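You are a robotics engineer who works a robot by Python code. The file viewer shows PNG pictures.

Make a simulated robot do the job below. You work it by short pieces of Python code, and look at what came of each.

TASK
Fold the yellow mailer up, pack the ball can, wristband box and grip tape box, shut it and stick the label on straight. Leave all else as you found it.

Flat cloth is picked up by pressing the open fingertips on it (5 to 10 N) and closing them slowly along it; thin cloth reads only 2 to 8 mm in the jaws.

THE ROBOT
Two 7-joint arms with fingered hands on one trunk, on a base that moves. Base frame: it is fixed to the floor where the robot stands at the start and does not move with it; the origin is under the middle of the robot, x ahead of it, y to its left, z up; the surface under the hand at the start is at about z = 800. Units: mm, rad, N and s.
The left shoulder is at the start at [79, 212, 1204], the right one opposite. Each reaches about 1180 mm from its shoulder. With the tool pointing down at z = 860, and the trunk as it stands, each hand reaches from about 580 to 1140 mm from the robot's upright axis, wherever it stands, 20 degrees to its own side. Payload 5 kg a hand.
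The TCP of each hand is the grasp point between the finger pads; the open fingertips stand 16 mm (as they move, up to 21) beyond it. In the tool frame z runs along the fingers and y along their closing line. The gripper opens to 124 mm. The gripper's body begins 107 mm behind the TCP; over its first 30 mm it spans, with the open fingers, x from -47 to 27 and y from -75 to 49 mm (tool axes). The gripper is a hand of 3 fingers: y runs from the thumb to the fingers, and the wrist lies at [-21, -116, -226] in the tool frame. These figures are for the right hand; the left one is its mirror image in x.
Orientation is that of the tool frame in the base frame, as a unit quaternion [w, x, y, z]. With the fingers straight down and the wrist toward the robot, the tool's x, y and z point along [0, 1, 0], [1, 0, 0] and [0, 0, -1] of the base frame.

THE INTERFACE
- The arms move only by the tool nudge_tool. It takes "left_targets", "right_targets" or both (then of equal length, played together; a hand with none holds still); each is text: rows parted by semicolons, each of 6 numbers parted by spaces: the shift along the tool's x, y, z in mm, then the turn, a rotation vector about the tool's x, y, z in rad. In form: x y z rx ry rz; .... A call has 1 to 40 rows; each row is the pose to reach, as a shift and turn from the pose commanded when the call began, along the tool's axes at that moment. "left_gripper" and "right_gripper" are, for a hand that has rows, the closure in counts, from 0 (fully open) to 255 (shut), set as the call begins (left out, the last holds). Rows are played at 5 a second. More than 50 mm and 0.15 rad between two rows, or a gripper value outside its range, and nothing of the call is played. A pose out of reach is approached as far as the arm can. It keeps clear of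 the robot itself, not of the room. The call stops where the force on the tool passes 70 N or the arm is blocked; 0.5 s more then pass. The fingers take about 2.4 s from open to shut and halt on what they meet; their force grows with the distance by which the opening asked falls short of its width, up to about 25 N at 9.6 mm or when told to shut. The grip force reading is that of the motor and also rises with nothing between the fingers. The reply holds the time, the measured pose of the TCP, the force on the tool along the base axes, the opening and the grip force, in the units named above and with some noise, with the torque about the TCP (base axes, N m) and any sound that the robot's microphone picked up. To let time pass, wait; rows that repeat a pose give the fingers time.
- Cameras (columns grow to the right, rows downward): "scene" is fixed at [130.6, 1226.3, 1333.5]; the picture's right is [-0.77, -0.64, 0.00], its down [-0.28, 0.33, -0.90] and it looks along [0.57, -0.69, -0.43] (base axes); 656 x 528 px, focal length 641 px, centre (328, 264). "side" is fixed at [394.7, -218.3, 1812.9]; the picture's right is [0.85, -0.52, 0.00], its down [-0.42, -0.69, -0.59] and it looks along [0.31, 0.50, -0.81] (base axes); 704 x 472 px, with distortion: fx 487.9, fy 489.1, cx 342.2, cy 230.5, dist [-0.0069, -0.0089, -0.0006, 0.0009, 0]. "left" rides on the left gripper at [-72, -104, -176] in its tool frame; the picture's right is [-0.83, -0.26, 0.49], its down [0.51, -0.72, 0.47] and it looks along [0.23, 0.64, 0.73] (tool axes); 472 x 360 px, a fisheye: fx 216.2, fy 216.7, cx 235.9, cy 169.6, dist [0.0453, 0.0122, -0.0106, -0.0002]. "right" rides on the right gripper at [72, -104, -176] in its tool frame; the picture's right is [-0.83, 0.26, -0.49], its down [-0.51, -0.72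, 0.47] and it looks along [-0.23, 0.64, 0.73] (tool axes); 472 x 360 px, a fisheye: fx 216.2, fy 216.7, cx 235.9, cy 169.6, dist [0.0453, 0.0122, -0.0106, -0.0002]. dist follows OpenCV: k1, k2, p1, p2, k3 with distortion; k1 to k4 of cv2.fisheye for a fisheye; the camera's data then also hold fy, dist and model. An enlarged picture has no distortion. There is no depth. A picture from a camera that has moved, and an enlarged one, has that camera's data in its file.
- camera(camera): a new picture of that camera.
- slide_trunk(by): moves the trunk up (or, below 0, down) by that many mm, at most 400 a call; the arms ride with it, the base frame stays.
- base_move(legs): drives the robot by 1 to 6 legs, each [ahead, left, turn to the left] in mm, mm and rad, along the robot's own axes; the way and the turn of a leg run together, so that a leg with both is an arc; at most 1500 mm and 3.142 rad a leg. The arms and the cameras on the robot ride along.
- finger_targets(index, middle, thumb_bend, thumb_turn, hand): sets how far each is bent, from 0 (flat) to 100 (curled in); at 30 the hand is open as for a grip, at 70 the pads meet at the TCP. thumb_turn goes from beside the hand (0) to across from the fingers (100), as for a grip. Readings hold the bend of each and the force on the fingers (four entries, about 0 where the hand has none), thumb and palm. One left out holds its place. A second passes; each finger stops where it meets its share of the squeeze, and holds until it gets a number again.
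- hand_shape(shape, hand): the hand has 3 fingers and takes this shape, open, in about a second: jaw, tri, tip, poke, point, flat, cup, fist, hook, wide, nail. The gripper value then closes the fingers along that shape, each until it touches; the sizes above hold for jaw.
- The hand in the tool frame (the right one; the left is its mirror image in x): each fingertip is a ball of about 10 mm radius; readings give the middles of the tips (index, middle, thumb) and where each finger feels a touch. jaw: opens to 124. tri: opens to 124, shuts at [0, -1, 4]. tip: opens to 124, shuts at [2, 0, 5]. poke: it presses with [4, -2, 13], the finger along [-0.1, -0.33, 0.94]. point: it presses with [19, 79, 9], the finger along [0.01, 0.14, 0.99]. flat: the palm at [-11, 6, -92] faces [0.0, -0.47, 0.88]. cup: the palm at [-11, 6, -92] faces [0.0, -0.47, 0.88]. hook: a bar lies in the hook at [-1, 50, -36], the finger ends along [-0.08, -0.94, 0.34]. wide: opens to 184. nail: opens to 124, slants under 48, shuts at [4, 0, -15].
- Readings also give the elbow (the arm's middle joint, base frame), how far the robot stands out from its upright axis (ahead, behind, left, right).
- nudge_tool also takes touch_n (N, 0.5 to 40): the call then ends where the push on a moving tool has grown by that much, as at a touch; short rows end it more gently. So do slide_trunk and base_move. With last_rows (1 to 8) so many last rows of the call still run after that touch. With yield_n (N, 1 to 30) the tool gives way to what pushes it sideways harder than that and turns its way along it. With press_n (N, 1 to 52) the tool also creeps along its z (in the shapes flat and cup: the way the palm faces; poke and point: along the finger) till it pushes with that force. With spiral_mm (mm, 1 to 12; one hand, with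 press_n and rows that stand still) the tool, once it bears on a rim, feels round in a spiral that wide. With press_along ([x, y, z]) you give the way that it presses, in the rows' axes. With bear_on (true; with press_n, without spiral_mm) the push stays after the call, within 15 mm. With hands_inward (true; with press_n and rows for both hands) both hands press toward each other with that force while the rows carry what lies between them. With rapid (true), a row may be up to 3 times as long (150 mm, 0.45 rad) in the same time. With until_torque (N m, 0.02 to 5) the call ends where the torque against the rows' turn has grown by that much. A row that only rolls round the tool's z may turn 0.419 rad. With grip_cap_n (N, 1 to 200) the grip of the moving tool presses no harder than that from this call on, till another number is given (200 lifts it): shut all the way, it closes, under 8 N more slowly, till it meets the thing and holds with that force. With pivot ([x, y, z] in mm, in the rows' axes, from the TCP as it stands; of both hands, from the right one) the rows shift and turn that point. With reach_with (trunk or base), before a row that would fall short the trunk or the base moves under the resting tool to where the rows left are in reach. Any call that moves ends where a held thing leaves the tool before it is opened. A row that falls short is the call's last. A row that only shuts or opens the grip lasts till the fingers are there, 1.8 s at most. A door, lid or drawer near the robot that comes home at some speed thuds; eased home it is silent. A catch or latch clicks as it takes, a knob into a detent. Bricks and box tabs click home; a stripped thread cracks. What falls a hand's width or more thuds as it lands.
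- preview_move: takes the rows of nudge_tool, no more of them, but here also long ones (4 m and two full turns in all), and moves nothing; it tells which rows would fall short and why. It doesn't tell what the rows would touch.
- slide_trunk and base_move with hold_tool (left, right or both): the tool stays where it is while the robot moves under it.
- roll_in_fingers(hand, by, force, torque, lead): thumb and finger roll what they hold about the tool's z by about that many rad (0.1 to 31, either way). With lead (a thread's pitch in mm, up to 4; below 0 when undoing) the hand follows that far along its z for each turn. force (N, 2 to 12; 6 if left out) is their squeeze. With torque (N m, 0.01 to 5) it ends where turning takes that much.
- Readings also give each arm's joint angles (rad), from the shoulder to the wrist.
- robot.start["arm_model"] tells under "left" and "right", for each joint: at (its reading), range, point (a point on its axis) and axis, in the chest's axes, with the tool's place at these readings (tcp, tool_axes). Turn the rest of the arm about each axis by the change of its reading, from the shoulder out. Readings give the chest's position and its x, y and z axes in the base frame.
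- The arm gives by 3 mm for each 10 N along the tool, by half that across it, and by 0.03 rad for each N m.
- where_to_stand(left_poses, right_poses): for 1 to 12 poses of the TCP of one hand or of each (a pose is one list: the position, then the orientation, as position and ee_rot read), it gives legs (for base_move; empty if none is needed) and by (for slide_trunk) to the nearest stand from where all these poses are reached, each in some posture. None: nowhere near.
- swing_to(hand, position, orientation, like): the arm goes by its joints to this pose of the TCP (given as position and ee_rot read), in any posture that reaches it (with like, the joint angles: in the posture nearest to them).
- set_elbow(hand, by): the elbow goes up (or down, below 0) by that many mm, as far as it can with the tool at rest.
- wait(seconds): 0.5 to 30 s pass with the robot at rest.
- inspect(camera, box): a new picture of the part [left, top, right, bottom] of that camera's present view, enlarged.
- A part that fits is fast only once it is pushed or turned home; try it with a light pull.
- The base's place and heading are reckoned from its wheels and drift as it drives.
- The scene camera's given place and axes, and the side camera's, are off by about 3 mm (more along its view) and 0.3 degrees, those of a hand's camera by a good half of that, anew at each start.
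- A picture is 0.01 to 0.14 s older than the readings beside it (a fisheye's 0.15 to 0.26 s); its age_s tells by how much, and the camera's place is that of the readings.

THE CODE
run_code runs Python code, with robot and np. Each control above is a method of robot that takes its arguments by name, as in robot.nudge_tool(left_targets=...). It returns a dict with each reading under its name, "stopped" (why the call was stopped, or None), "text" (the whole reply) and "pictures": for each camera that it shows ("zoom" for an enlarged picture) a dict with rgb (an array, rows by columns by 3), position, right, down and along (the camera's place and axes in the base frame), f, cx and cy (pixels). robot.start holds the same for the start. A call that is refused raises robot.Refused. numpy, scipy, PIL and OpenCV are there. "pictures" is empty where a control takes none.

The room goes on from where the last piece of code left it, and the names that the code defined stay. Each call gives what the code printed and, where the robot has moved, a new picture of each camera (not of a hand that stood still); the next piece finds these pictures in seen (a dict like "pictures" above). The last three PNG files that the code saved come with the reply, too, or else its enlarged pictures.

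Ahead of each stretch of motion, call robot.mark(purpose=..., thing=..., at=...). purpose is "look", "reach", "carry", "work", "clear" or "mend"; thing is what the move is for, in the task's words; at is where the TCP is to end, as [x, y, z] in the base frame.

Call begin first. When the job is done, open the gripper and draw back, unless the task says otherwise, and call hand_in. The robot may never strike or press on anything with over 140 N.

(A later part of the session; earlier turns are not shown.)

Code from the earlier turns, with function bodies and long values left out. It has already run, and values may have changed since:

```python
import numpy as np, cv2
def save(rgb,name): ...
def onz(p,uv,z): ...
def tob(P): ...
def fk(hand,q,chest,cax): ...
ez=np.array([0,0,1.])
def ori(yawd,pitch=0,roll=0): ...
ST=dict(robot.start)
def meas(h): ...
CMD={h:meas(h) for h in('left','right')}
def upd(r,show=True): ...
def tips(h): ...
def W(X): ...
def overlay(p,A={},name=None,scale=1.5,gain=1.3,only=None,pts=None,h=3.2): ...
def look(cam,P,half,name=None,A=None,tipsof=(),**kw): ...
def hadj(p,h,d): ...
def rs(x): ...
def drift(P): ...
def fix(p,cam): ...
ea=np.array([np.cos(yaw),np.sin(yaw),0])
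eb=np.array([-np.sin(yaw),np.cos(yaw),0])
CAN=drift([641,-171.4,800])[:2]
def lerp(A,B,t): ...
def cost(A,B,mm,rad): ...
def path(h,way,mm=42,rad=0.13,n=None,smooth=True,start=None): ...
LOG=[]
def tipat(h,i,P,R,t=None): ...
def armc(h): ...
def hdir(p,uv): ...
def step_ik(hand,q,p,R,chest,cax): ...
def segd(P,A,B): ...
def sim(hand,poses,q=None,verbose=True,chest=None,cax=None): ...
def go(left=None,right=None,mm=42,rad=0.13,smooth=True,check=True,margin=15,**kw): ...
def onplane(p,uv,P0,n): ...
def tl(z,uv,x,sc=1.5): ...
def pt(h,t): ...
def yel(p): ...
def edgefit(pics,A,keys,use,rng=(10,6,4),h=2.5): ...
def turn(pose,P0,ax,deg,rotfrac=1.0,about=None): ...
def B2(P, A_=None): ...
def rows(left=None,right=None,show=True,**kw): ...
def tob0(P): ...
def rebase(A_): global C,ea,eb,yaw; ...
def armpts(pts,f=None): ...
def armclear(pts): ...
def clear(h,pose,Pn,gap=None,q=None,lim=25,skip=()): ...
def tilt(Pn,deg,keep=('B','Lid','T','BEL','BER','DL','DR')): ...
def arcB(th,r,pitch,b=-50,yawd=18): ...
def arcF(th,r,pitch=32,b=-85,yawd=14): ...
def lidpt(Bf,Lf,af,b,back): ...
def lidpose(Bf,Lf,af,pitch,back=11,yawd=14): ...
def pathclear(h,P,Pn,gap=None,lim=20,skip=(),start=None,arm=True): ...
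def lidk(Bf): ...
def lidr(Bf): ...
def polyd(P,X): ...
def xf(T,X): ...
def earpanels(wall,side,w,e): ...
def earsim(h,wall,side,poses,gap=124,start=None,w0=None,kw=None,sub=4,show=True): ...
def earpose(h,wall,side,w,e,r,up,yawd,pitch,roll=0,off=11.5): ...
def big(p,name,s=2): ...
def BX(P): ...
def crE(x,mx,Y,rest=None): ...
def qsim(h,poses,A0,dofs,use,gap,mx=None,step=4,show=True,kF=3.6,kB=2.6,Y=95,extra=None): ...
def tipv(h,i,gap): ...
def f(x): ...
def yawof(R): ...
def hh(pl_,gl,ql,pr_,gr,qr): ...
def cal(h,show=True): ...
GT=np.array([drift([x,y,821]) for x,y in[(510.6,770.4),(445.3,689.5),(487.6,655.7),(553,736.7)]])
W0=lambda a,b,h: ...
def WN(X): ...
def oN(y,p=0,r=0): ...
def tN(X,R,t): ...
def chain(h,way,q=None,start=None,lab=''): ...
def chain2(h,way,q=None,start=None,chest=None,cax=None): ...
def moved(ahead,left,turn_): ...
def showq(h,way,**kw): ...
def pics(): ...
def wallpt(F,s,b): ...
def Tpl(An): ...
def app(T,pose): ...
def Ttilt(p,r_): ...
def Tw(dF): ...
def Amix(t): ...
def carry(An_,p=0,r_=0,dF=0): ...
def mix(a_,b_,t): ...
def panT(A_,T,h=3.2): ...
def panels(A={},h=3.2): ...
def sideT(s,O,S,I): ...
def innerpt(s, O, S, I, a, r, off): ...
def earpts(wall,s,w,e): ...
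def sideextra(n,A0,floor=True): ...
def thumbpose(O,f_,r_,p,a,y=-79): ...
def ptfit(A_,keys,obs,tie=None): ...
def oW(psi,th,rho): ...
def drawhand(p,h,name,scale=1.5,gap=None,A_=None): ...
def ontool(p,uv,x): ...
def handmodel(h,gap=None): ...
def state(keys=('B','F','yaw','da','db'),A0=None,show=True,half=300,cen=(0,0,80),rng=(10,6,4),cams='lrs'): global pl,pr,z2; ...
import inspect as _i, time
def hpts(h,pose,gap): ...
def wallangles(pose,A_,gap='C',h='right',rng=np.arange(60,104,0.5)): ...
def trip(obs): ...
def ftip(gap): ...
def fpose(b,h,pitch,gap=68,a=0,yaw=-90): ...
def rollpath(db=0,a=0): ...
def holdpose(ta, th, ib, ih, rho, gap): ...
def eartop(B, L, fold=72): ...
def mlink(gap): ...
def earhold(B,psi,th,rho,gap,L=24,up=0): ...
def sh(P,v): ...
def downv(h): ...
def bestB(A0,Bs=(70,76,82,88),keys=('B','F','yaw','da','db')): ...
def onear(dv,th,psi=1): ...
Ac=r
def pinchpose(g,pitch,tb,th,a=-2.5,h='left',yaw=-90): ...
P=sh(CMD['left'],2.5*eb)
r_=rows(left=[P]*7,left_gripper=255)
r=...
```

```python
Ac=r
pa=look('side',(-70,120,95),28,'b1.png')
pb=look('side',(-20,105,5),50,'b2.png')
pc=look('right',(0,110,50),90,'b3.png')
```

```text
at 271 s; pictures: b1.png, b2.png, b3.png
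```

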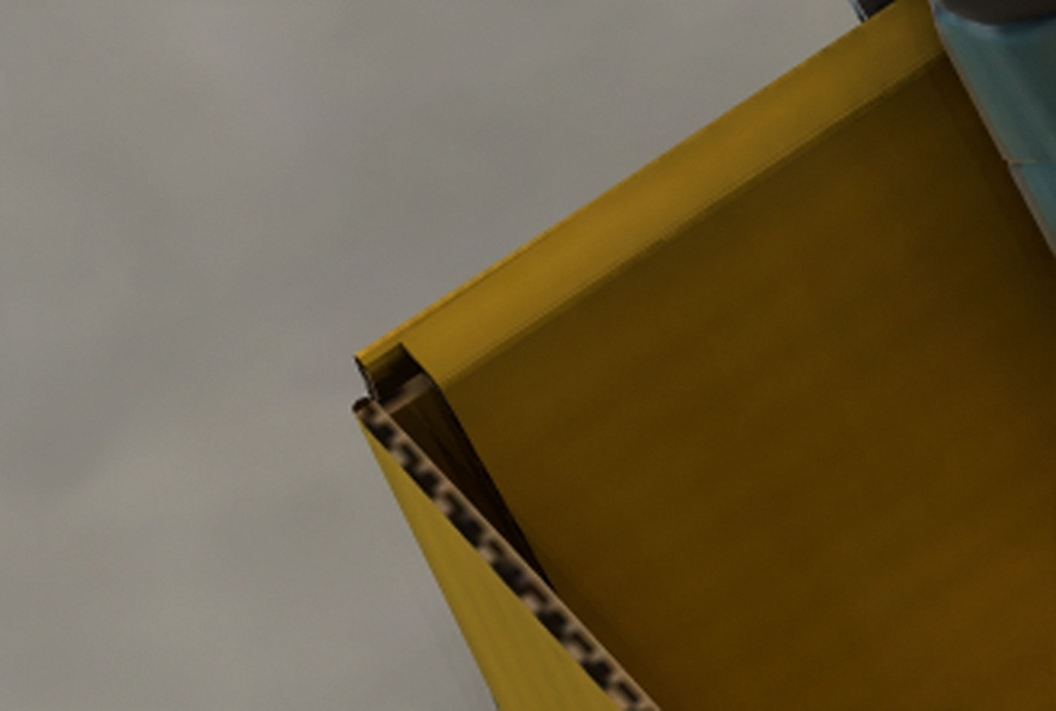

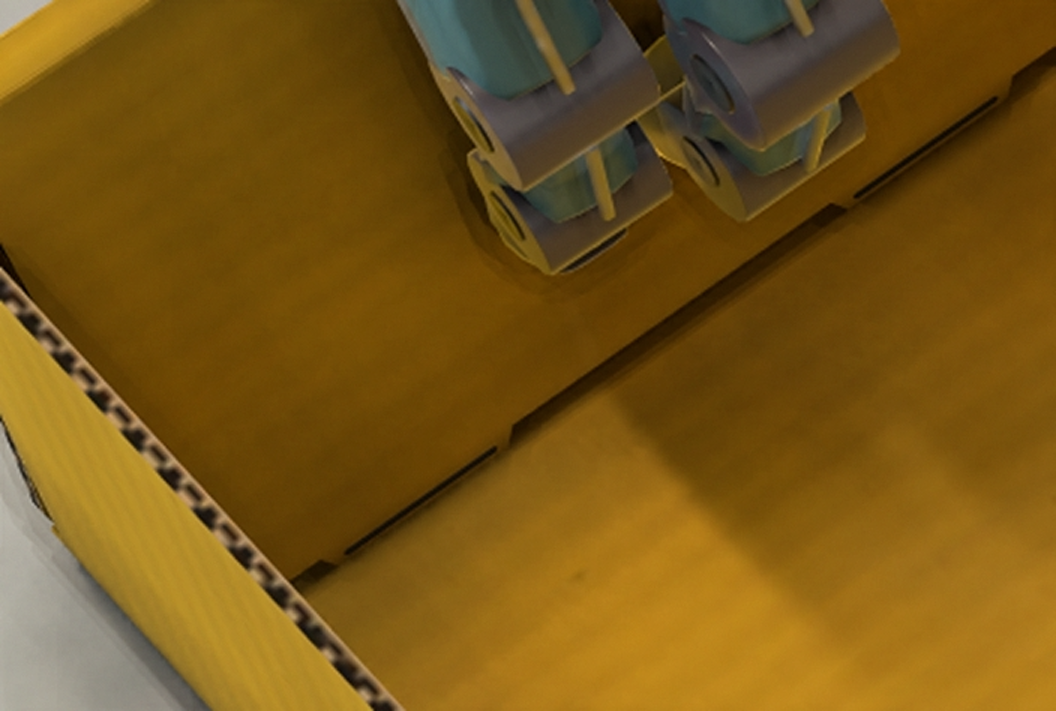

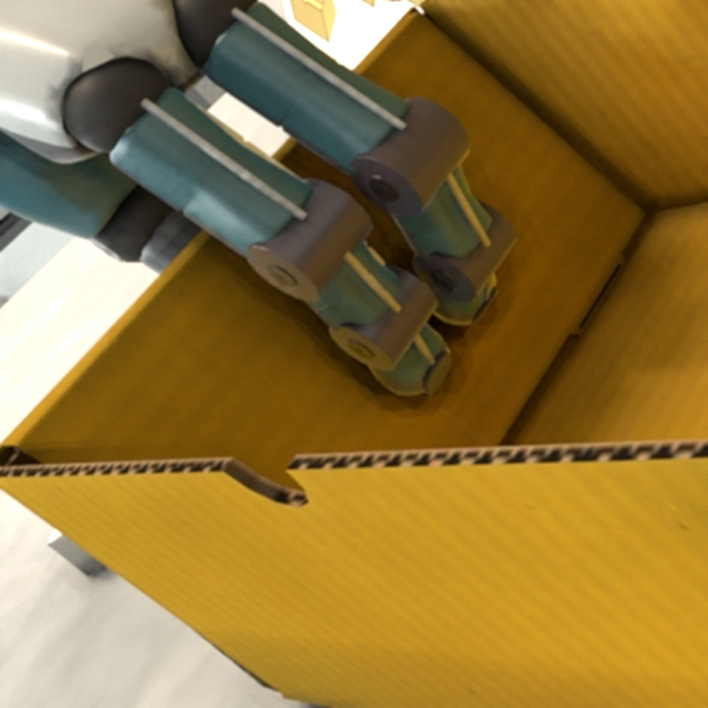

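```python
for uv in ((345,556),(497,450),(853,198),(998,98)):
    X=onz(pb,np.array(uv)/1.5,803.2); print(B2(X,Ac).round(1))
for uv in ((55,525),):
    X=onz(pb,np.array(uv)/1.5,801.6); print('corner',B2(X,Ac).round(1))
# strip section at its front end (a=-79)
for uv in ((402,345),(440,385),(357,357)):
    X=onplane(pa,np.array(uv)/1.5,W((-79-1.37*np.pi/180*125+0.2,0,0)) if uv[0]>360 else W((-83-3+0.2,0,0)),ea); print(B2(X,Ac).round(1))
```

```text
[470.8 487.9 803.2]
[495.6 493.5 803.2]
[555.5 507.6 803.2]
[580.5 513.1 803.2]
corner [438.3 513.8 801.6]
[441.1 506.2 908.7]
[442.6 498.9 909.8]
[436.8 507.4 908.3]
at 271 s; pictures: none, as the robot has not moved
```

```python
def inbox(Xw,A_):
    p=tob(Xw); y=np.radians(A_['yaw']); d=p-np.array([A_['da'],A_['db'],0])
    return np.array([d[0]*np.cos(y)+d[1]*np.sin(y),-d[0]*np.sin(y)+d[1]*np.cos(y),d[2]])
print(np.round(panels(Ac,1.6)['base'],1))
for uv in ((345,556),(497,450),(853,198),(998,98)):
    X=onz(pb,np.array(uv)/1.5,803.2); print(inbox(X,Ac).round(1))
print(inbox(onz(pb,np.array((55,525))/1.5,801.6),Ac).round(1))
for X in ([441.1,506.2,908.7],[442.6,498.9,909.8],[436.8,507.4,908.3]): print(inbox(np.array(X),Ac).round(1))
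X=trip([(pb,np.array((998,98))/1.5),(pc,np.array((622,265))/1.5)]);print(inbox(X,Ac).round(1))
for t in tips('left'): print(inbox(t,Ac).round(1))
```

```text
[[ -78.5 -132.5    1.6]
 [  84.9 -128.6    1.6]
 [  78.8  125.3    1.6]
 [ -84.5  121.4    1.6]]
[-54.  102.3   3.2]
[-28.6 102.3   3.2]
[ 32.9 102.8   3.2]
[ 58.5 102.6   3.2]
[-80.1 134.7   1.6]
[-89.2 136.  108.7]
[-89.2 128.6 109.8]
[-93.2 138.  108.3]
[ 58.4 100.6   5.4]
[-9.1 97.6 46.7]
[14.7 96.6 46.1]
[ -0.3 136.4  48.7]
at 271 s; pictures: none, as the robot has not moved
```

```python
P0=CMD['left']
piv=(tips('left')[0]+tips('left')[1])/4+tips('left')[2]/2
piv=piv+ (P0[0]-meas('left')[0])*0
def pitched(P0,piv,deg,dv=(0,0,0)):
    Rr=ori(-90,deg,0)@ori(-90,0,0).T
    return (piv+Rr@(P0[0]-piv)+dv[0]*ea+dv[1]*eb+dv[2]*ez,Rr@P0[1])
PL=[pitched(P0,piv,d,(0,db_,dh)) for d,db_,dh in ((3,0.5,0.5),(6,1,1),(9,2,1.5),(12,3,2),(15,4,2),(15,4,2),(15,4,2),(15,4,2))]
robot.mark(purpose='work',thing='yellow mailer (press the left inner wall out against the ears)',at=[float(x) for x in PL[-1][0]])
r_=rows(left=PL,left_gripper=255,grip_cap_n=200)
print(ST['left_fingertips'],ST['left_touch'],ST['left_bend'],ST['left_gripper_force'])
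print([l for l in r_['text'].split('\n') if not l.startswith(('left_','right_'))])
time.sleep(0.3)
r=state(A0=dict(Ac,SL=90,IL=90),keys=('B','F','yaw','da','db'),cams='rl',rng=(10,6,4),show=False)
pb=look('side',(-20,105,25),70,'b2.png')
pc=look('right',(0,110,50),90,'b3.png')
```

```text
t 272.6 stopped: None ["left joints allow a turn about the tool's z of: [5.76, -4.014]", 'stops so far: 1']
  l tcp [ -1.8 133.7  48.7] F [-0.3  2.9 -0.5] gap 17.0 ff [12.8, 3.9, 0.0, 0.0, 18.8, 0.0] elb [-324.  446.  476.] 
     tips [[-11.5, 106.8, 51.2], [13.7, 106.1, 53.3], [-1.6, 131.4, 48.5]]
  r tcp [ -33.  -107.5   89.9] F [-2.3 -0.2 10.6] gap 141.9 ff [0.0, 10.4, 0.0, 0.0, 1.4, 0.0] elb [-549. -519.   89.] 
     tips [[57.7, -112.7, 118.9], [64.1, -119.5, 96.6], [-86.4, -119.3, 54.7]]
[[-9.8, 26.6, 4.5], [15.4, 27.9, 2.5], [0.2, 2.2, 0.8]] [[-9.4, 19.9, 1.8], [15.8, 20.6, 0.5], [0.1, 9.1, 2.5]] [60.0, 60.0, 72.0, 100.0] 25.0
['clock: 272.6', "left joints allow a turn about the tool's z of: [5.76, -4.014]", 'trunk travel left (down, up): [-528.0, 35.0]', 'robot x, y, heading: [-17.9, 133.2, 0.253]', 'stands out: [724.0, 260.0, 668.0, 446.0]', 'chest position: [-7.2, 138.0, 1350.5]', 'chest axes: [[0.9364, 0.2426, -0.2535], [-0.2508, 0.968, -0.0002], [0.2454, 0.0638, 0.9673]]', 'stops so far: 1']
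fit {'B': 90.13, 'F': 88.31, 'yaw': 1.86, 'da': 2.74, 'db': -7.68} 338 med 0.69
at 273 s; pictures: scene, left, side, b2.png, b3.png
```

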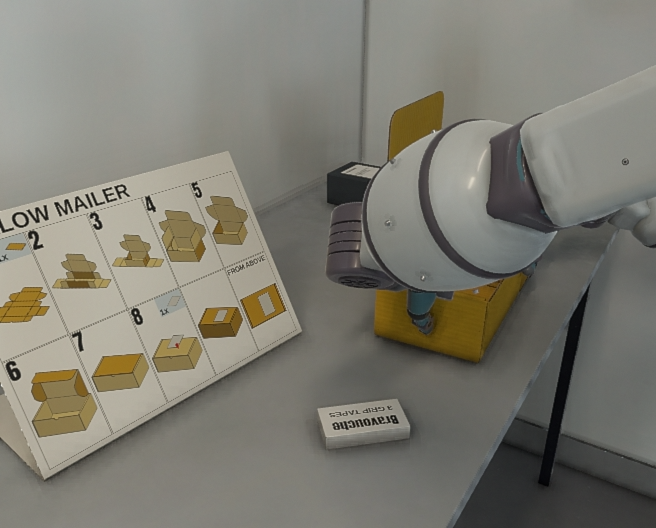

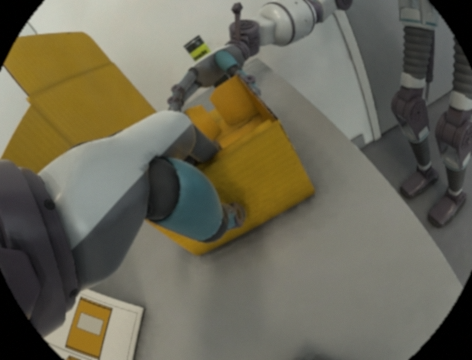

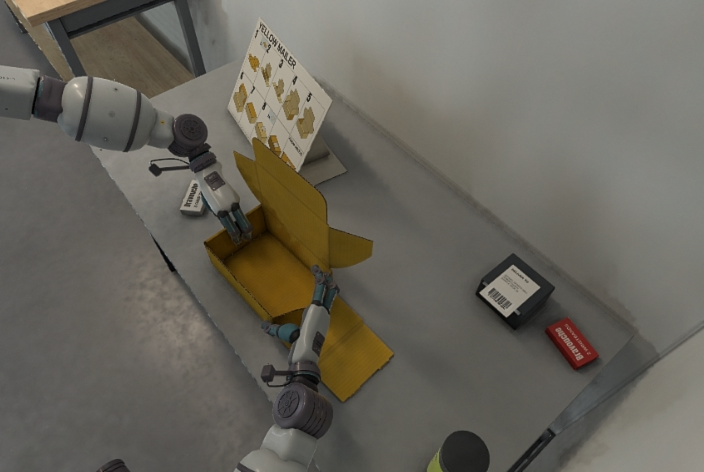

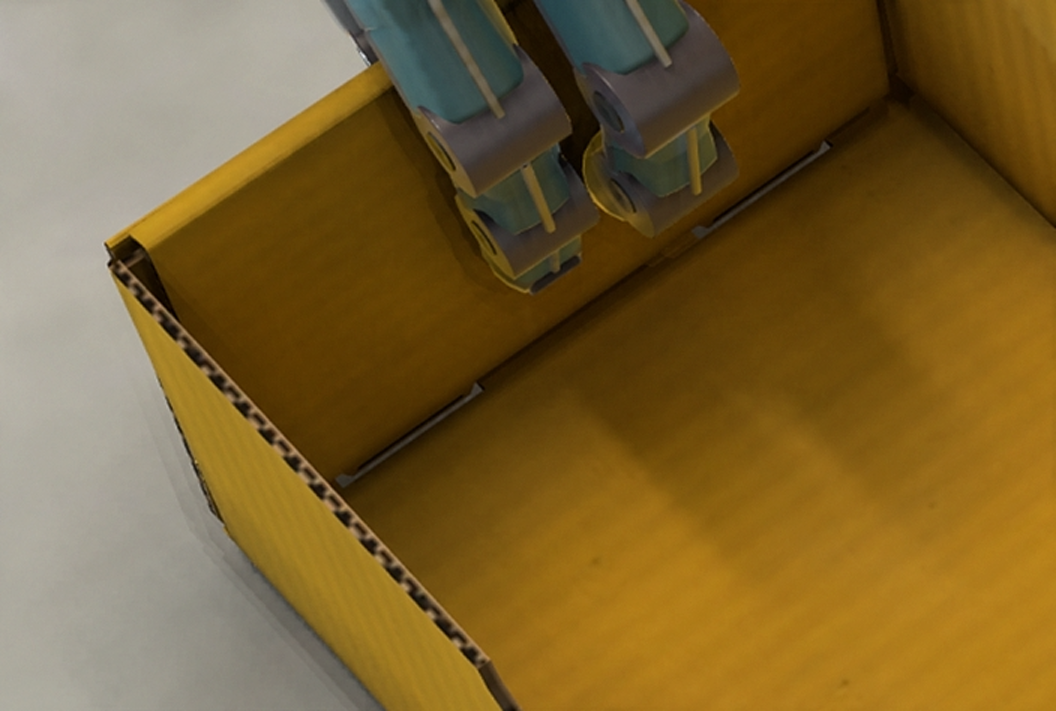

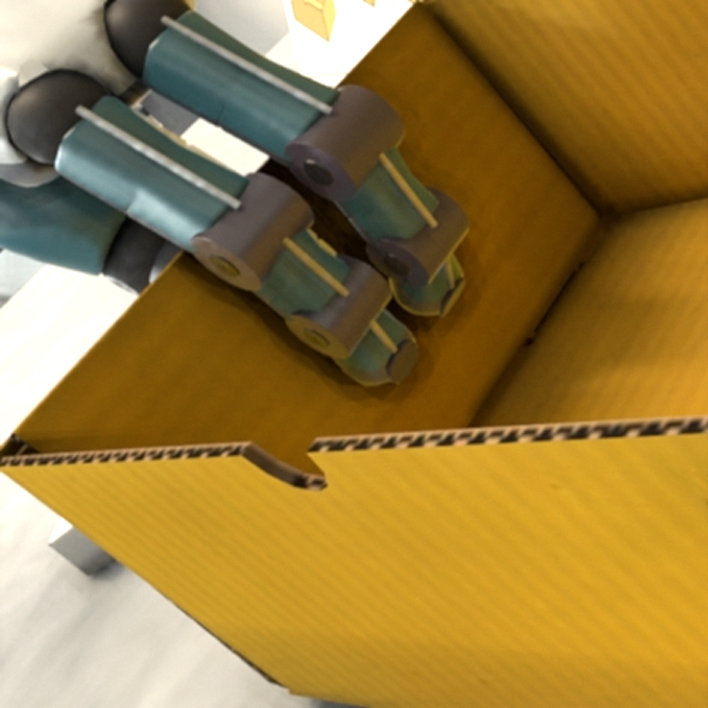

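```python
Ac=r
P0=CMD['left']
piv=(tips('left')[0]+tips('left')[1])/4+tips('left')[2]/2
PL=[pitched(P0,piv,d,(0,db_,dh)) for d,db_,dh in ((-4,0.5,-1),(-8,1,-2),(-12,1.5,-3.5),(-16,2,-5),(-20,2,-7),(-20,2,-9),(-20,2,-9))]
robot.mark(purpose='work',thing='yellow mailer (press the left tabs into their slots)',at=[float(x) for x in PL[-1][0]])
r_=rows(left=PL)
print(ST['left_fingertips'],ST['left_touch'],ST['left_bend'],ST['left_gripper_force'])
print([l for l in r_['text'].split('\n') if not l.startswith(('left_','right_'))])
time.sleep(0.3)
r=state(A0=dict(Ac,SL=90,IL=90),keys=('B','F','yaw','da','db'),cams='rl',rng=(10,6,4),show=False)
pb=look('side',(-20,105,25),70,'b2.png')
pc=look('right',(0,110,50),90,'b3.png')
```

```text
t 274.5 stopped: None ["left joints allow a turn about the tool's z of: [5.411, -0.524]", 'stops so far: 1']
  l tcp [ -1.3 132.9  49.5] F [-0.9 -1.8  8.2] gap 16.1 ff [14.1, 4.6, 0.1, 0.0, 16.3, 0.0] elb [-285.  425.  533.] 
     tips [[-9.3, 108.4, 44.1], [14.0, 107.3, 45.4], [-1.6, 131.9, 47.4]]
  r tcp [ -35.2 -108.6   90.5] F [-1.5  0.4 10.4] gap 139.4 ff [0.0, 10.1, 0.0, 0.0, 1.9, 0.0] elb [-549. -517.   89.] 
     tips [[55.5, -113.7, 119.3], [61.9, -120.4, 97.1], [-84.6, -121.4, 53.9]]
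[[-8.0, 24.9, 3.4], [15.3, 25.9, 2.0], [-0.3, 1.2, 2.0]] [[-8.0, 19.1, 3.9], [16.5, 17.5, 3.2], [0.2, 8.5, 1.0]] [61.0, 61.0, 70.0, 100.0] 24.7
['clock: 274.5', "left joints allow a turn about the tool's z of: [5.411, -0.524]", 'trunk travel left (down, up): [-528.0, 35.0]', 'robot x, y, heading: [-17.9, 133.2, 0.253]', 'stands out: [722.0, 260.0, 649.0, 446.0]', 'chest position: [-9.3, 137.8, 1351.0]', 'chest axes: [[0.9362, 0.2426, -0.2541], [-0.2508, 0.968, 0.0003], [0.2461, 0.0634, 0.9672]]', 'stops so far: 1']
fit {'B': 90.37, 'F': 92.19, 'yaw': 1.8, 'da': 2.33, 'db': -5.52} 400 med 0.68
at 275 s; pictures: scene, left, side, b2.png, b3.png
```

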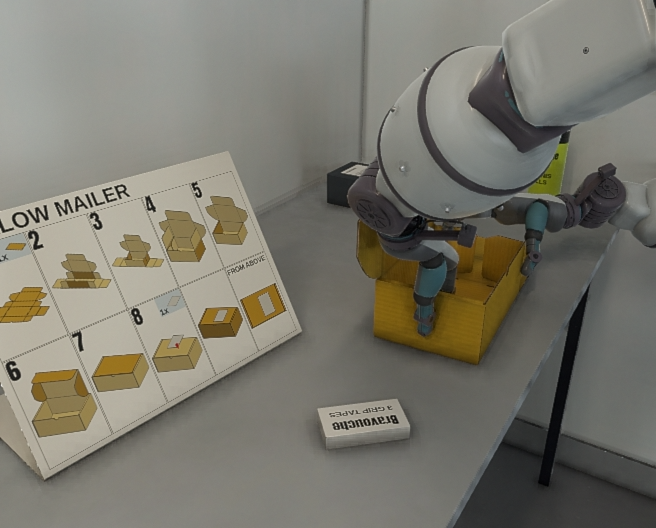

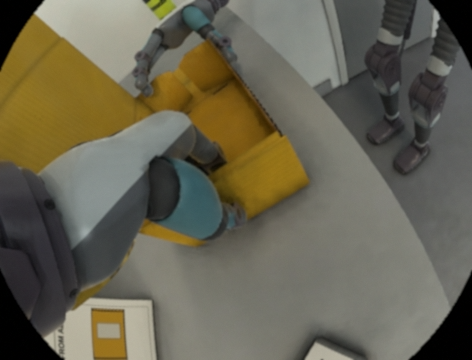

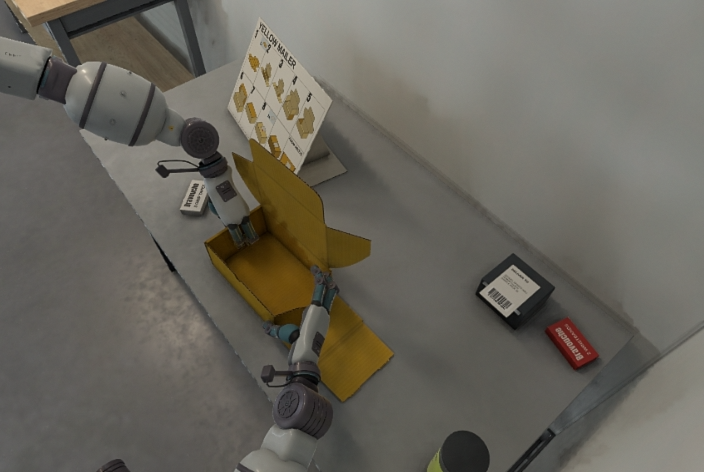

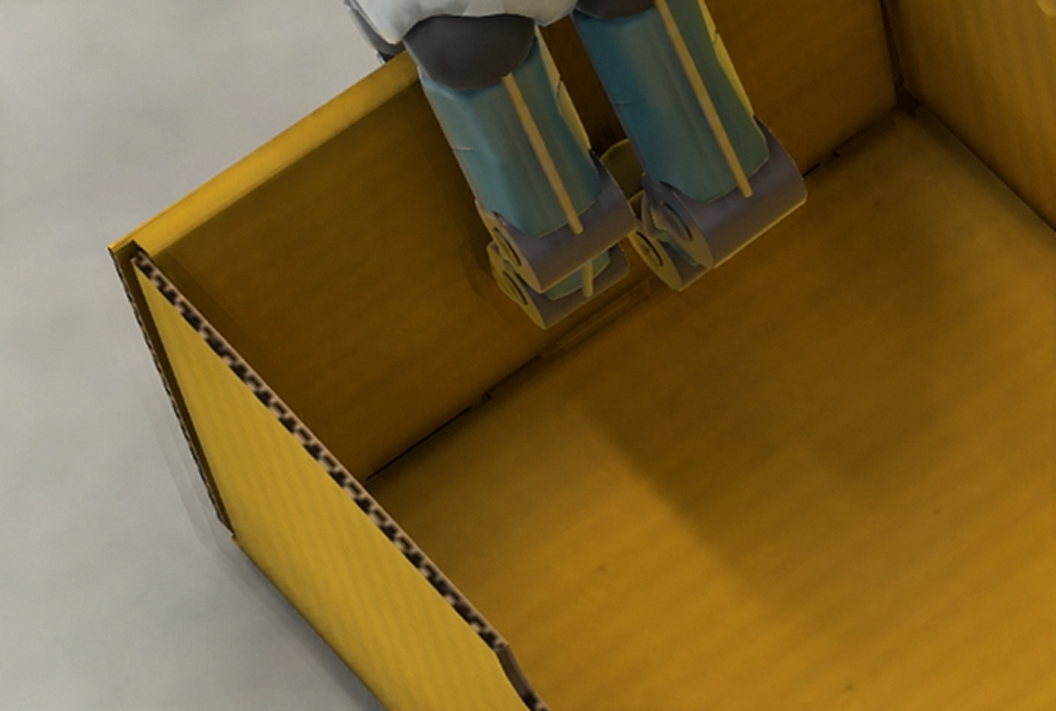

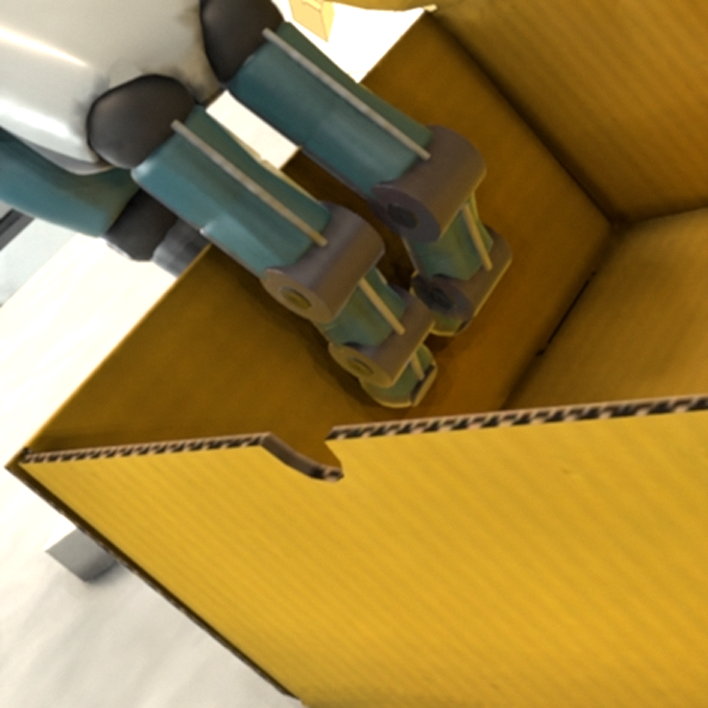

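```python
Ac=r
print(LOG[-1][-500:])
pb=look('side',(-40,120,5),24,'b1.png')
pb2=look('side',(60,120,5),24,'b2.png')
pc=look('right',(45,115,10),35,'b3.png')
```

```text
touch: [-, [-23.0, 99.8, -28.0], [-31.1, -47.0, -1.1]]
right_joint angles: [0.182, 0.344, -0.286, 1.915, 1.267, -0.55, 0.255]
right_elbow: [104.0, -210.5, 889.2]
left joints allow a turn about the tool's z of: [5.411, -0.524]
trunk travel left (down, up): [-528.0, 35.0]
robot x, y, heading: [-17.9, 133.2, 0.253]
stands out: [722.0, 260.0, 649.0, 446.0]
chest position: [-9.3, 137.8, 1351.0]
chest axes: [[0.9362, 0.2426, -0.2541], [-0.2508, 0.968, 0.0003], [0.2461, 0.0634, 0.9672]]
stops so far: 1
at 275 s; pictures: b1.png, b2.png, b3.png
```

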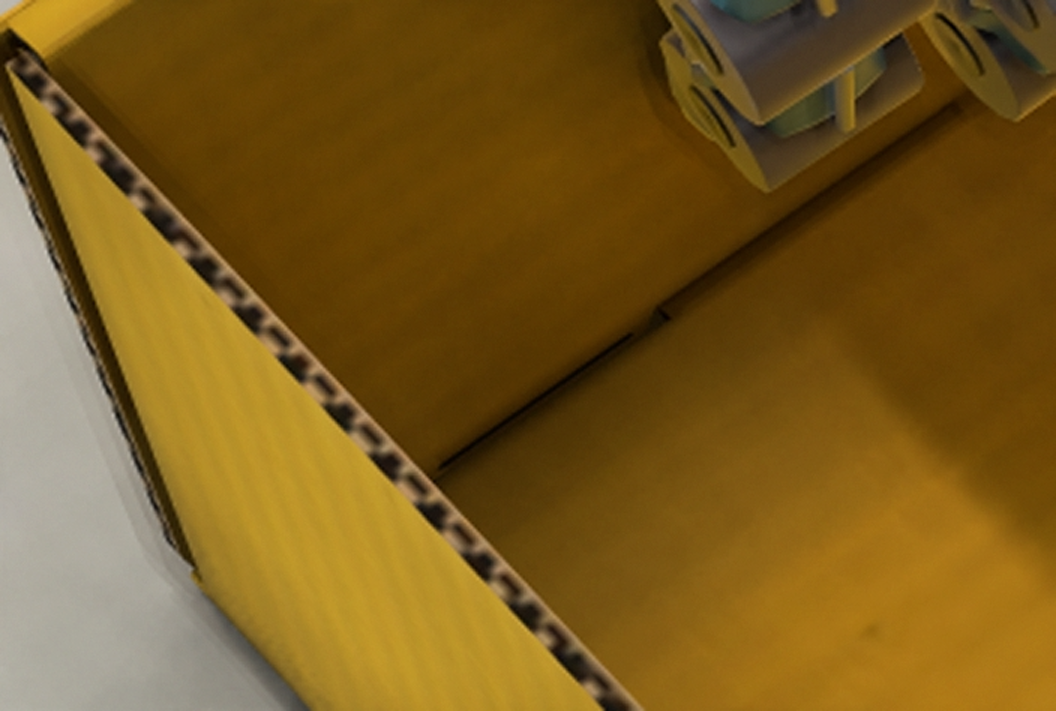

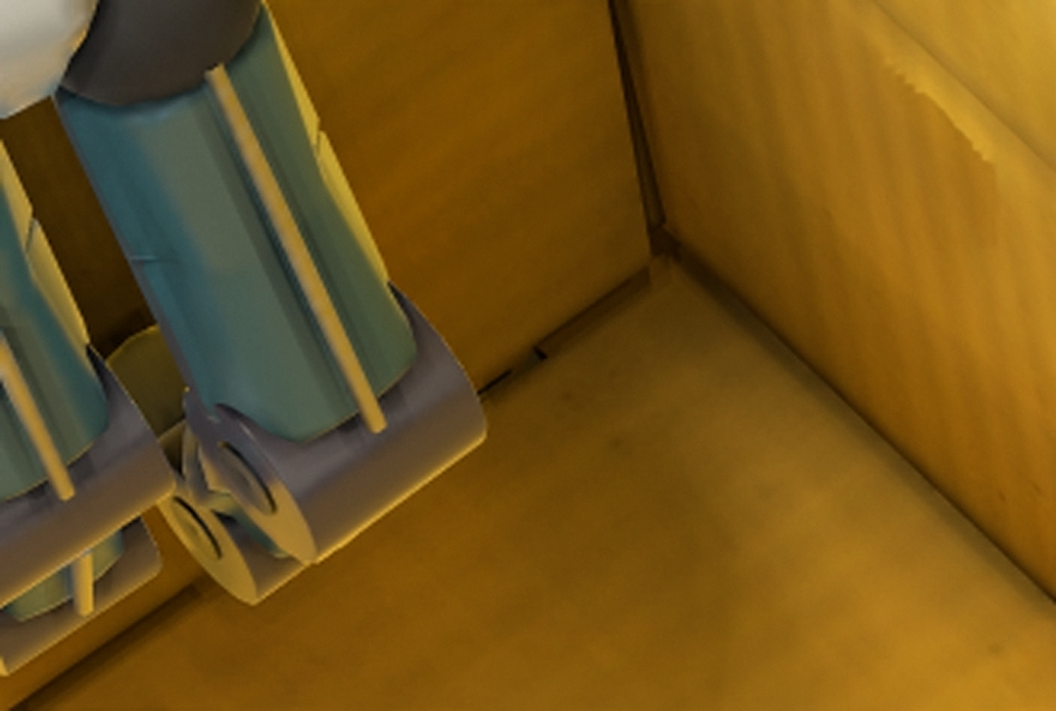

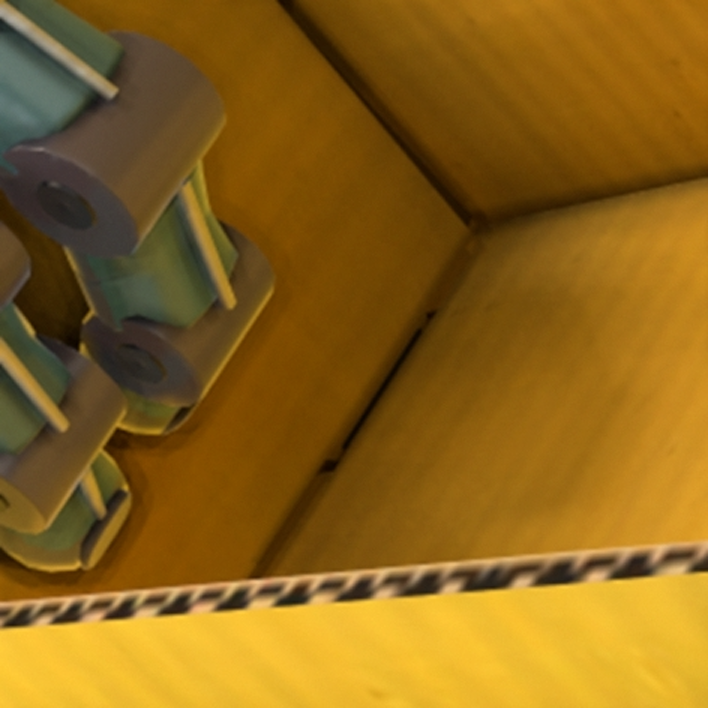

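```python
P0=CMD['left']
piv=(tips('left')[0]+tips('left')[1])/4+tips('left')[2]/2
PL=[pitched(P0,piv,d,(0,db_,dh)) for d,db_,dh in ((-1,0,-3),(-2,0,-6),(-3,0,-9),(-4,0,-12),(-4,0,-14),(-4,0,-14))]
r_=rows(left=PL)
print(ST['left_fingertips'],ST['left_touch'],ST['left_bend'],ST['left_gripper_force'])
print([l for l in r_['text'].split('\n') if not l.startswith(('left_','right_'))])
time.sleep(0.3)
pb=look('side',(-40,120,5),24,'b1.png')
pb2=look('side',(-70,120,95),24,'b2.png')
pc=look('right',(45,115,10),35,'b3.png')
```

```text
t 276.2 stopped: None ["left joints allow a turn about the tool's z of: [5.411, -0.524]", 'heard: click, click', 'stops so far: 1']
  l tcp [ -0.3 131.2  41. ] F [ 0.1  3.6 20.8] gap 16.2 ff [15.8, 4.1, 0.0, 0.1, 22.9, 0.0] elb [-278.  418.  528.] 
     tips [[-8.5, 106.8, 34.8], [15.1, 107.0, 35.8], [-0.6, 130.3, 38.9]]
  r tcp [ -35.6 -108.5   90.4] F [-1.7  0.2 10.5] gap 139.3 ff [0.0, 10.0, 0.0, 0.0, 1.2, 0.0] elb [-550. -514.   91.] 
     tips [[55.1, -113.4, 119.3], [61.5, -120.2, 97.1], [-85.0, -121.5, 53.8]]
[[-8.2, 25.0, 2.7], [15.4, 24.7, 1.8], [-0.3, 1.2, 2.0]] [[-8.0, 18.7, 3.9], [15.2, 17.9, 2.7], [-0.2, 8.1, 1.4]] [61.0, 61.0, 70.0, 100.0] 24.9
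['clock: 276.2', "left joints allow a turn about the tool's z of: [5.411, -0.524]", 'trunk travel left (down, up): [-528.0, 35.0]', 'robot x, y, heading: [-17.9, 133.2, 0.253]', 'stands out: [723.0, 260.0, 643.0, 447.0]', 'chest position: [-9.5, 135.9, 1350.5]', 'chest axes: [[0.9375, 0.243, -0.249], [-0.2508, 0.968, 0.0002], [0.2411, 0.0623, 0.9685]]', 'heard: click, click', 'stops so far: 1']
at 276 s; pictures: scene, left, side, b1.png, b2.png, b3.png
```

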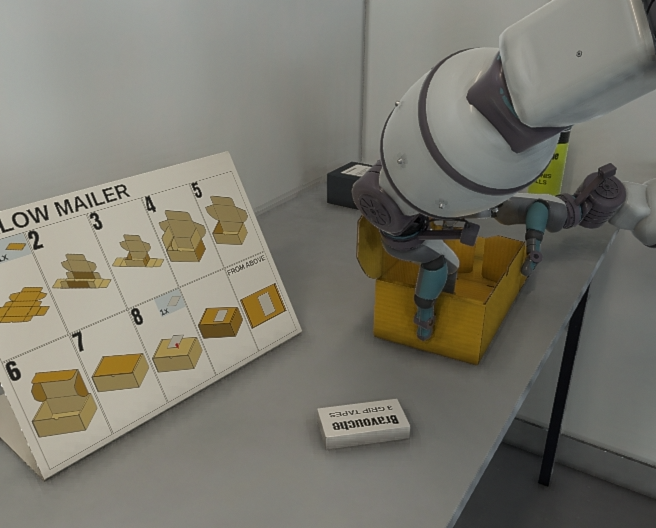

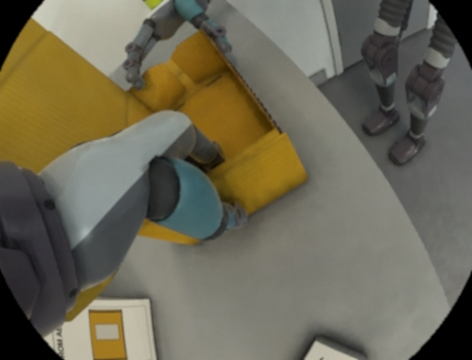

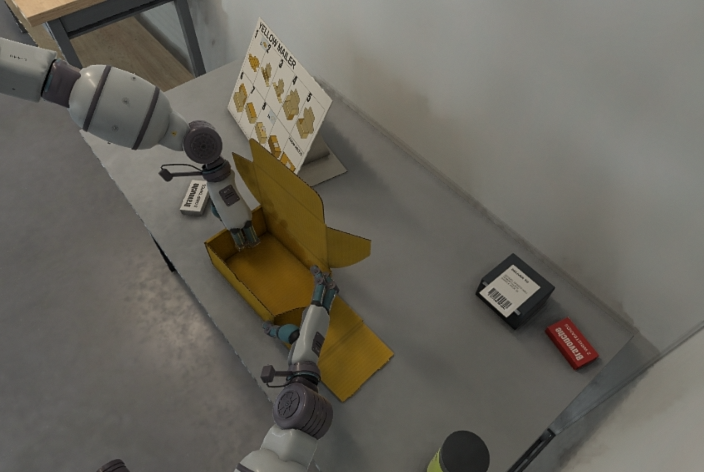

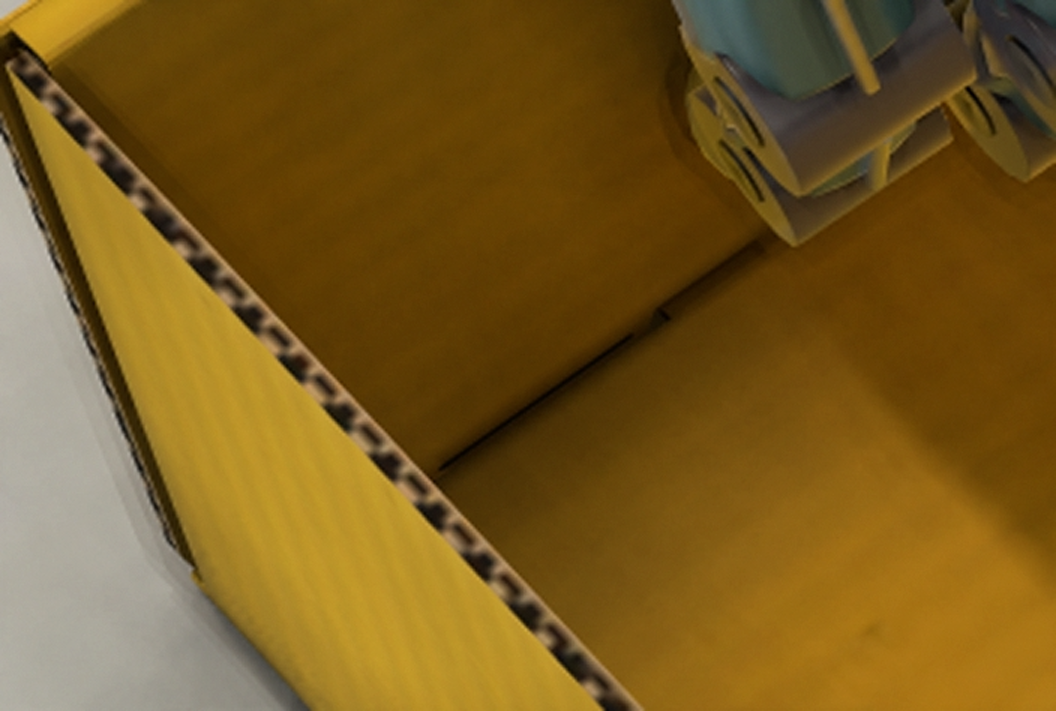

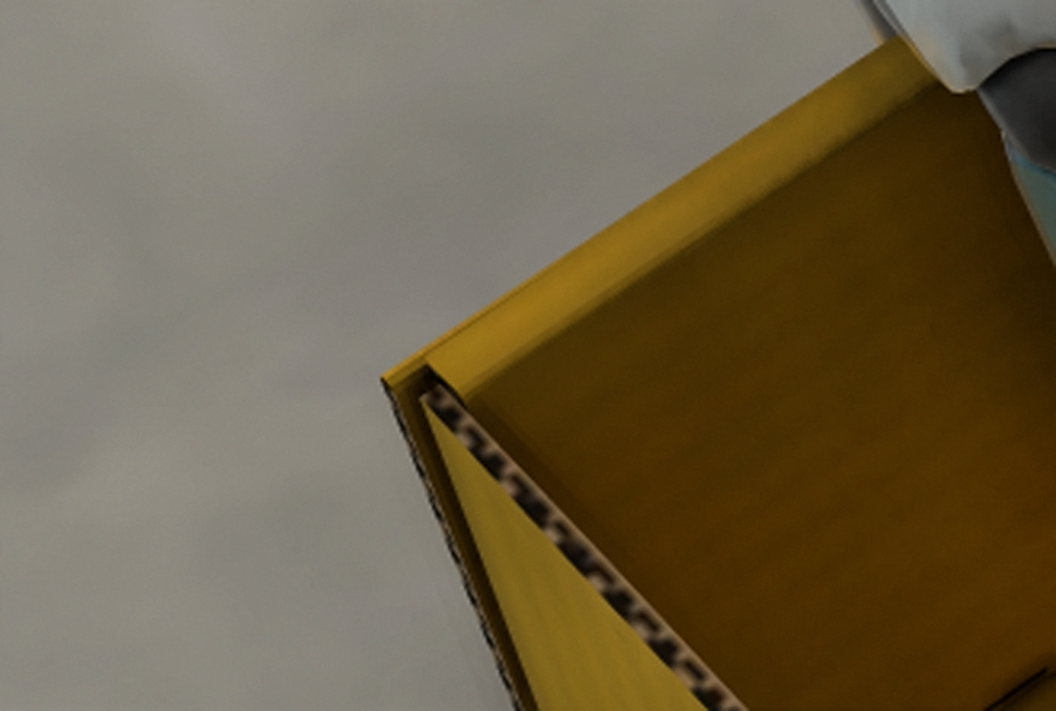

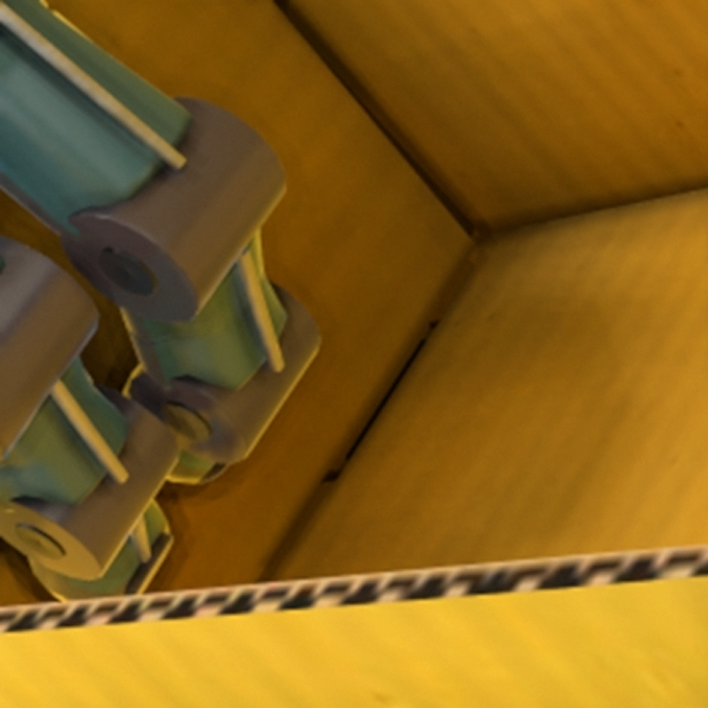

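```python
r=state(A0=dict(Ac,SL=90,IL=90),keys=('B','F','yaw','da','db'),cams='rl',rng=(10,6,4),show=False)
Ac=r
print('ea',ea,'W0',W((0,0,0)))
print('can',tob(drift(CAN)) if np.ndim(CAN)==1 and len(CAN)==3 else CAN)
print('GT',[tob(drift(g)).round(0).tolist() for g in GT])
for a0 in (454,200,0,-300,-600): print('wall',tob(W0(a0,-627+(454-a0)*0.122,0)).round(0),end=' ')
print()
for b0 in (-500,0,500): print('edge',tob(W0(-198+0.105*b0,b0,0)).round(0),end=' ')
print('board',tob(W0(173,289,0)).round(0),tob(W0(314,253,265)).round(0))
print('base',tob(np.array([-17.9,133.2,0])).round(0),'heading rel',np.degrees(0.253-np.arctan2(ea[1],ea[0])))
print('label',[tob(drift(np.array([x,y,875.]))).round(0).tolist() for x,y in ((1029.9,92),(1040.6,16.5),(918.4,76.8),(927.8,1.4))])
print('red',[tob(drift(np.array([x,y,824.]))).round(0).tolist() for x,y in ((1017,-52),(1006,-150),(1061,-157),(1074,-59))])
for h in ('left','right'): print(h,[tob(p).round(0).tolist() for p in fk(h,np.array(ST[h+'_joint angles']),np.array(ST['chest position']),np.array(ST['chest axes']))[2]] if False else '')
p=robot.camera(camera='side')['pictures']['side']; save(p['rgb'],'c1.png')
```

```text
fit {'B': 90.44, 'F': 91.83, 'yaw': 1.67, 'da': 1.86, 'db': -6.06} 384 med 0.7
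ea [0.98466197 0.17447293 0.        ] W0 [554.69549405 394.07565192 800.        ]
can [ 639.6987513 -165.9384212]
GT [[18.0, 390.0, 21.0], [-60.0, 321.0, 21.0], [-24.0, 280.0, 21.0], [54.0, 349.0, 21.0]]
wall [ 533. -721.    0.] wall [ 278. -708.    0.] wall [  77. -698.    0.] wall [-225. -684.    0.] wall [-527. -669.    0.] 
edge [-178. -645.    0.] edge [-162. -143.    0.] edge [-146.  360.    0.] board [187. 172.   0.] [330. 147. 265.]
base [-609. -157. -800.] heading rel 4.447844775531053
label [[415.0, -374.0, 75.0], [412.0, -450.0, 75.0], [302.0, -370.0, 75.0], [298.0, -446.0, 75.0]]
red [[377.0, -514.0, 24.0], [349.0, -608.0, 24.0], [402.0, -625.0, 24.0], [432.0, -530.0, 24.0]]
left 
right
at 276 s; pictures: c1.png
```

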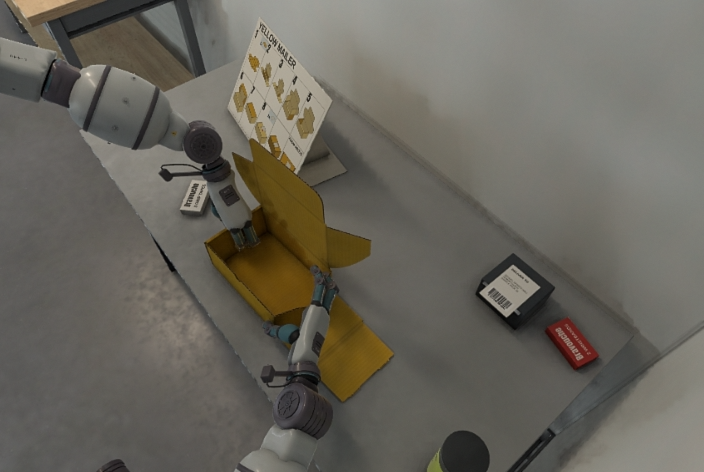

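```python
A=rebase(Ac); A.update(B=90,F=90,OL=90,SL=90,IL=90,BEL=90,FEL=90); print(A)
def tpose(P,yaw,pitch,gap,roll=0,h='right'): return tipat(h,2,P,ori(yaw,pitch,roll),tipv(h,2,gap))
print('yaw -90 family')
showq('right',[(W((-60,-200,200)),ori(0,30,0)),tpose((-60,-300,30),0,45,100),tpose((-60,-260,130),0,45,100),tpose((-55,-140,170),-10,35,100),tpose((-40,-80,150),-40,20,80),tpose((-30,-65,115),-70,0,68),tpose((-22,-66,89),-90,-22,68),tpose((-22,-109,47),-90,0,11),tpose((-22,-109,47),-90,-15,11)])
print('yaw +90 family')
showq('right',[(W((-60,-200,200)),ori(0,30,0)),(W((0,-200,160)),ori(50,20,0)),(W((0,-165,155)),ori(90,30,0)),(W((0,-108,75)),ori(90,24,0)),(W((0,-125,50)),ori(90,0,0))])
```

```text
{'yaw': 0.0, 'da': 0.0, 'db': 0.0, 'B': 90, 'Lid': -0.5, 'F': 90, 'DR': -43, 'BER': 71, 'T': 0, 'DL': 0, 'FER': 73, 'BEL': 90, 'FEL': 90, 'OL': 90, 'SL': 90, 'IL': 90, 'tilt': 0}
yaw -90 family
   [ -60. -200.  200.] [ 0.17  0.13 -0.38  2.43 -0.38 -1.23  0.4 ] e0 elb [-580. -393.   68.] {'can': 181, 'tab': 93, 'wall': 93, 'board': 535}
   [ -20. -300.   75.] [-0.06  0.21 -0.15  2.14 -0.54 -0.47  0.68] e0 elb [-683. -444.   89.] {'can': 215, 'tab': 105, 'wall': 125, 'board': 596}
   [ -20. -260.  175.] [ 0.04  0.23 -0.25  2.32 -0.47 -0.75  0.58] e0 elb [-635. -447.   81.] {'can': 226, 'tab': 138, 'wall': 127, 'board': 603}
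   [  -9. -148.  208.] [ 0.21 -0.11 -0.44  2.26 -0.75 -1.14  0.47] e0 elb [-566. -273.   71.] {'can': 292, 'tab': 203, 'wall': 190, 'board': 516}
   [  -5. -109.  171.] [ 0.35 -0.37 -0.46  1.96 -1.17 -1.56  0.78] e1 elb [-510. -150.  111.] {'can': 396, 'tab': 202, 'wall': 241, 'board': 423}
   [ -15. -106.  119.] [ 0.52 -0.37 -0.34  1.77 -1.05 -1.98  1.18] e21 elb [-438. -151.  128.] {'can': 407, 'tab': 171, 'wall': 241, 'board': 362}
   [ -22. -108.   76.] [ 0.51 -0.37 -0.12  1.8  -0.77 -1.98  1.47] e74 elb [-436. -158.  126.] {'can': 336, 'tab': 153, 'wall': 241, 'board': 361}
   [ -22. -125.   51.] [ 0.5  -0.37 -0.24  1.63 -1.08 -1.98  1.51] e65 elb [-442. -154.  125.] {'can': 354, 'tab': 125, 'wall': 241, 'board': 315}
   [ -22. -125.   47.] [ 0.49 -0.37 -0.15  1.74 -0.84 -1.98  1.5 ] e47 elb [-447. -157.  123.] {'can': 351, 'tab': 130, 'wall': 241, 'board': 329}
yaw +90 family
   [ -60. -200.  200.] [ 0.17  0.13 -0.38  2.43 -0.38 -1.23  0.4 ] e0 elb [-580. -393.   68.] {'can': 181, 'tab': 93, 'wall': 93, 'board': 535}
   [  -0. -200.  160.] [ 0.52  0.65 -0.4   2.1   0.92 -1.   -0.16] e0 elb [-430. -613.  177.] {'can': 112, 'tab': 187, 'wall': -17, 'board': 560}
   [  -0. -165.  155.] [ 0.71  0.6  -0.49  1.73  1.74 -1.19 -1.06] e0 elb [-356. -590.  199.] {'can': 30, 'tab': 168, 'wall': -28, 'board': 508}
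   [   0. -108.   75.] [ 0.73  0.52 -0.62  1.66  1.57 -1.13 -1.06] e0 elb [-345. -549.  180.] {'can': 38, 'tab': 127, 'wall': 23, 'board': 439}
   [   0. -125.   50.] [ 0.89  0.53 -0.82  1.69  1.25 -1.28 -0.76] e0 elb [-294. -546.  216.] {'can': 65, 'tab': 139, 'wall': 49, 'board': 402}
at 276 s; pictures: none, as the robot has not moved
```

```python
print(moved(0,0,0))
def famneg(yf):
    return [(W((-60,-200,200)),ori(0,30,0)),tpose((-60,-300,30),0,45,100),tpose((-60,-260,130),0,45,100),tpose((-55,-140,170),-10,35,100),tpose((-40,-80,150),yf*0.45,20,80),tpose((-30,-65,115),yf*0.8,0,68),tpose((-22,-66,89),yf,-22,68),tpose((-22,-109,47),yf,0,11),tpose((-22,-109,47),yf,-15,11),tpose((-22,-109,37),yf,10,11)]
ch,cx=moved(0,250,0)
o=chain2('right',famneg(-90),chest=ch,cax=cx); print(type(o), o if not isinstance(o,list) else o[0])
```

```text
([np.float64(-9.5), np.float64(135.9), np.float64(1350.5)], [[0.9375, 0.243, -0.249], [-0.2508, 0.968, 0.0002], [0.2411, 0.0623, 0.9685]])
<class 'tuple'> (array([ 0.46744961, -0.30971192,  0.07204709,  1.78311562, -1.18272321,
       -1.77077783,  1.21676504]), '(-649,-378,164|w144 c181 t100 e0 j4 2.4) (-704,-344,153|w206 c215 t105 e0 j4 2.0) (-687,-351,153|w223 c226 t138 e0 j4 2.2) (-592,-226,84|w265 c292 t224 e0 j4 2.4) (-511,-42,74|w401 c398 t190 e0 j4 2.2) (-445,51,111|w491 c455 t171 e0 j4 2.0) (-406,78,135|w491 c385 t164 e1 j4 1.9) (-449,62,113|w491 c404 t132 e0 j4 1.8) (-427,68,123|w491 c389 t136 e0 j4 1.9) (-463,56,107|w491 c410 t116 e0 j4 1.8)')
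at 276 s; pictures: none, as the robot has not moved
```

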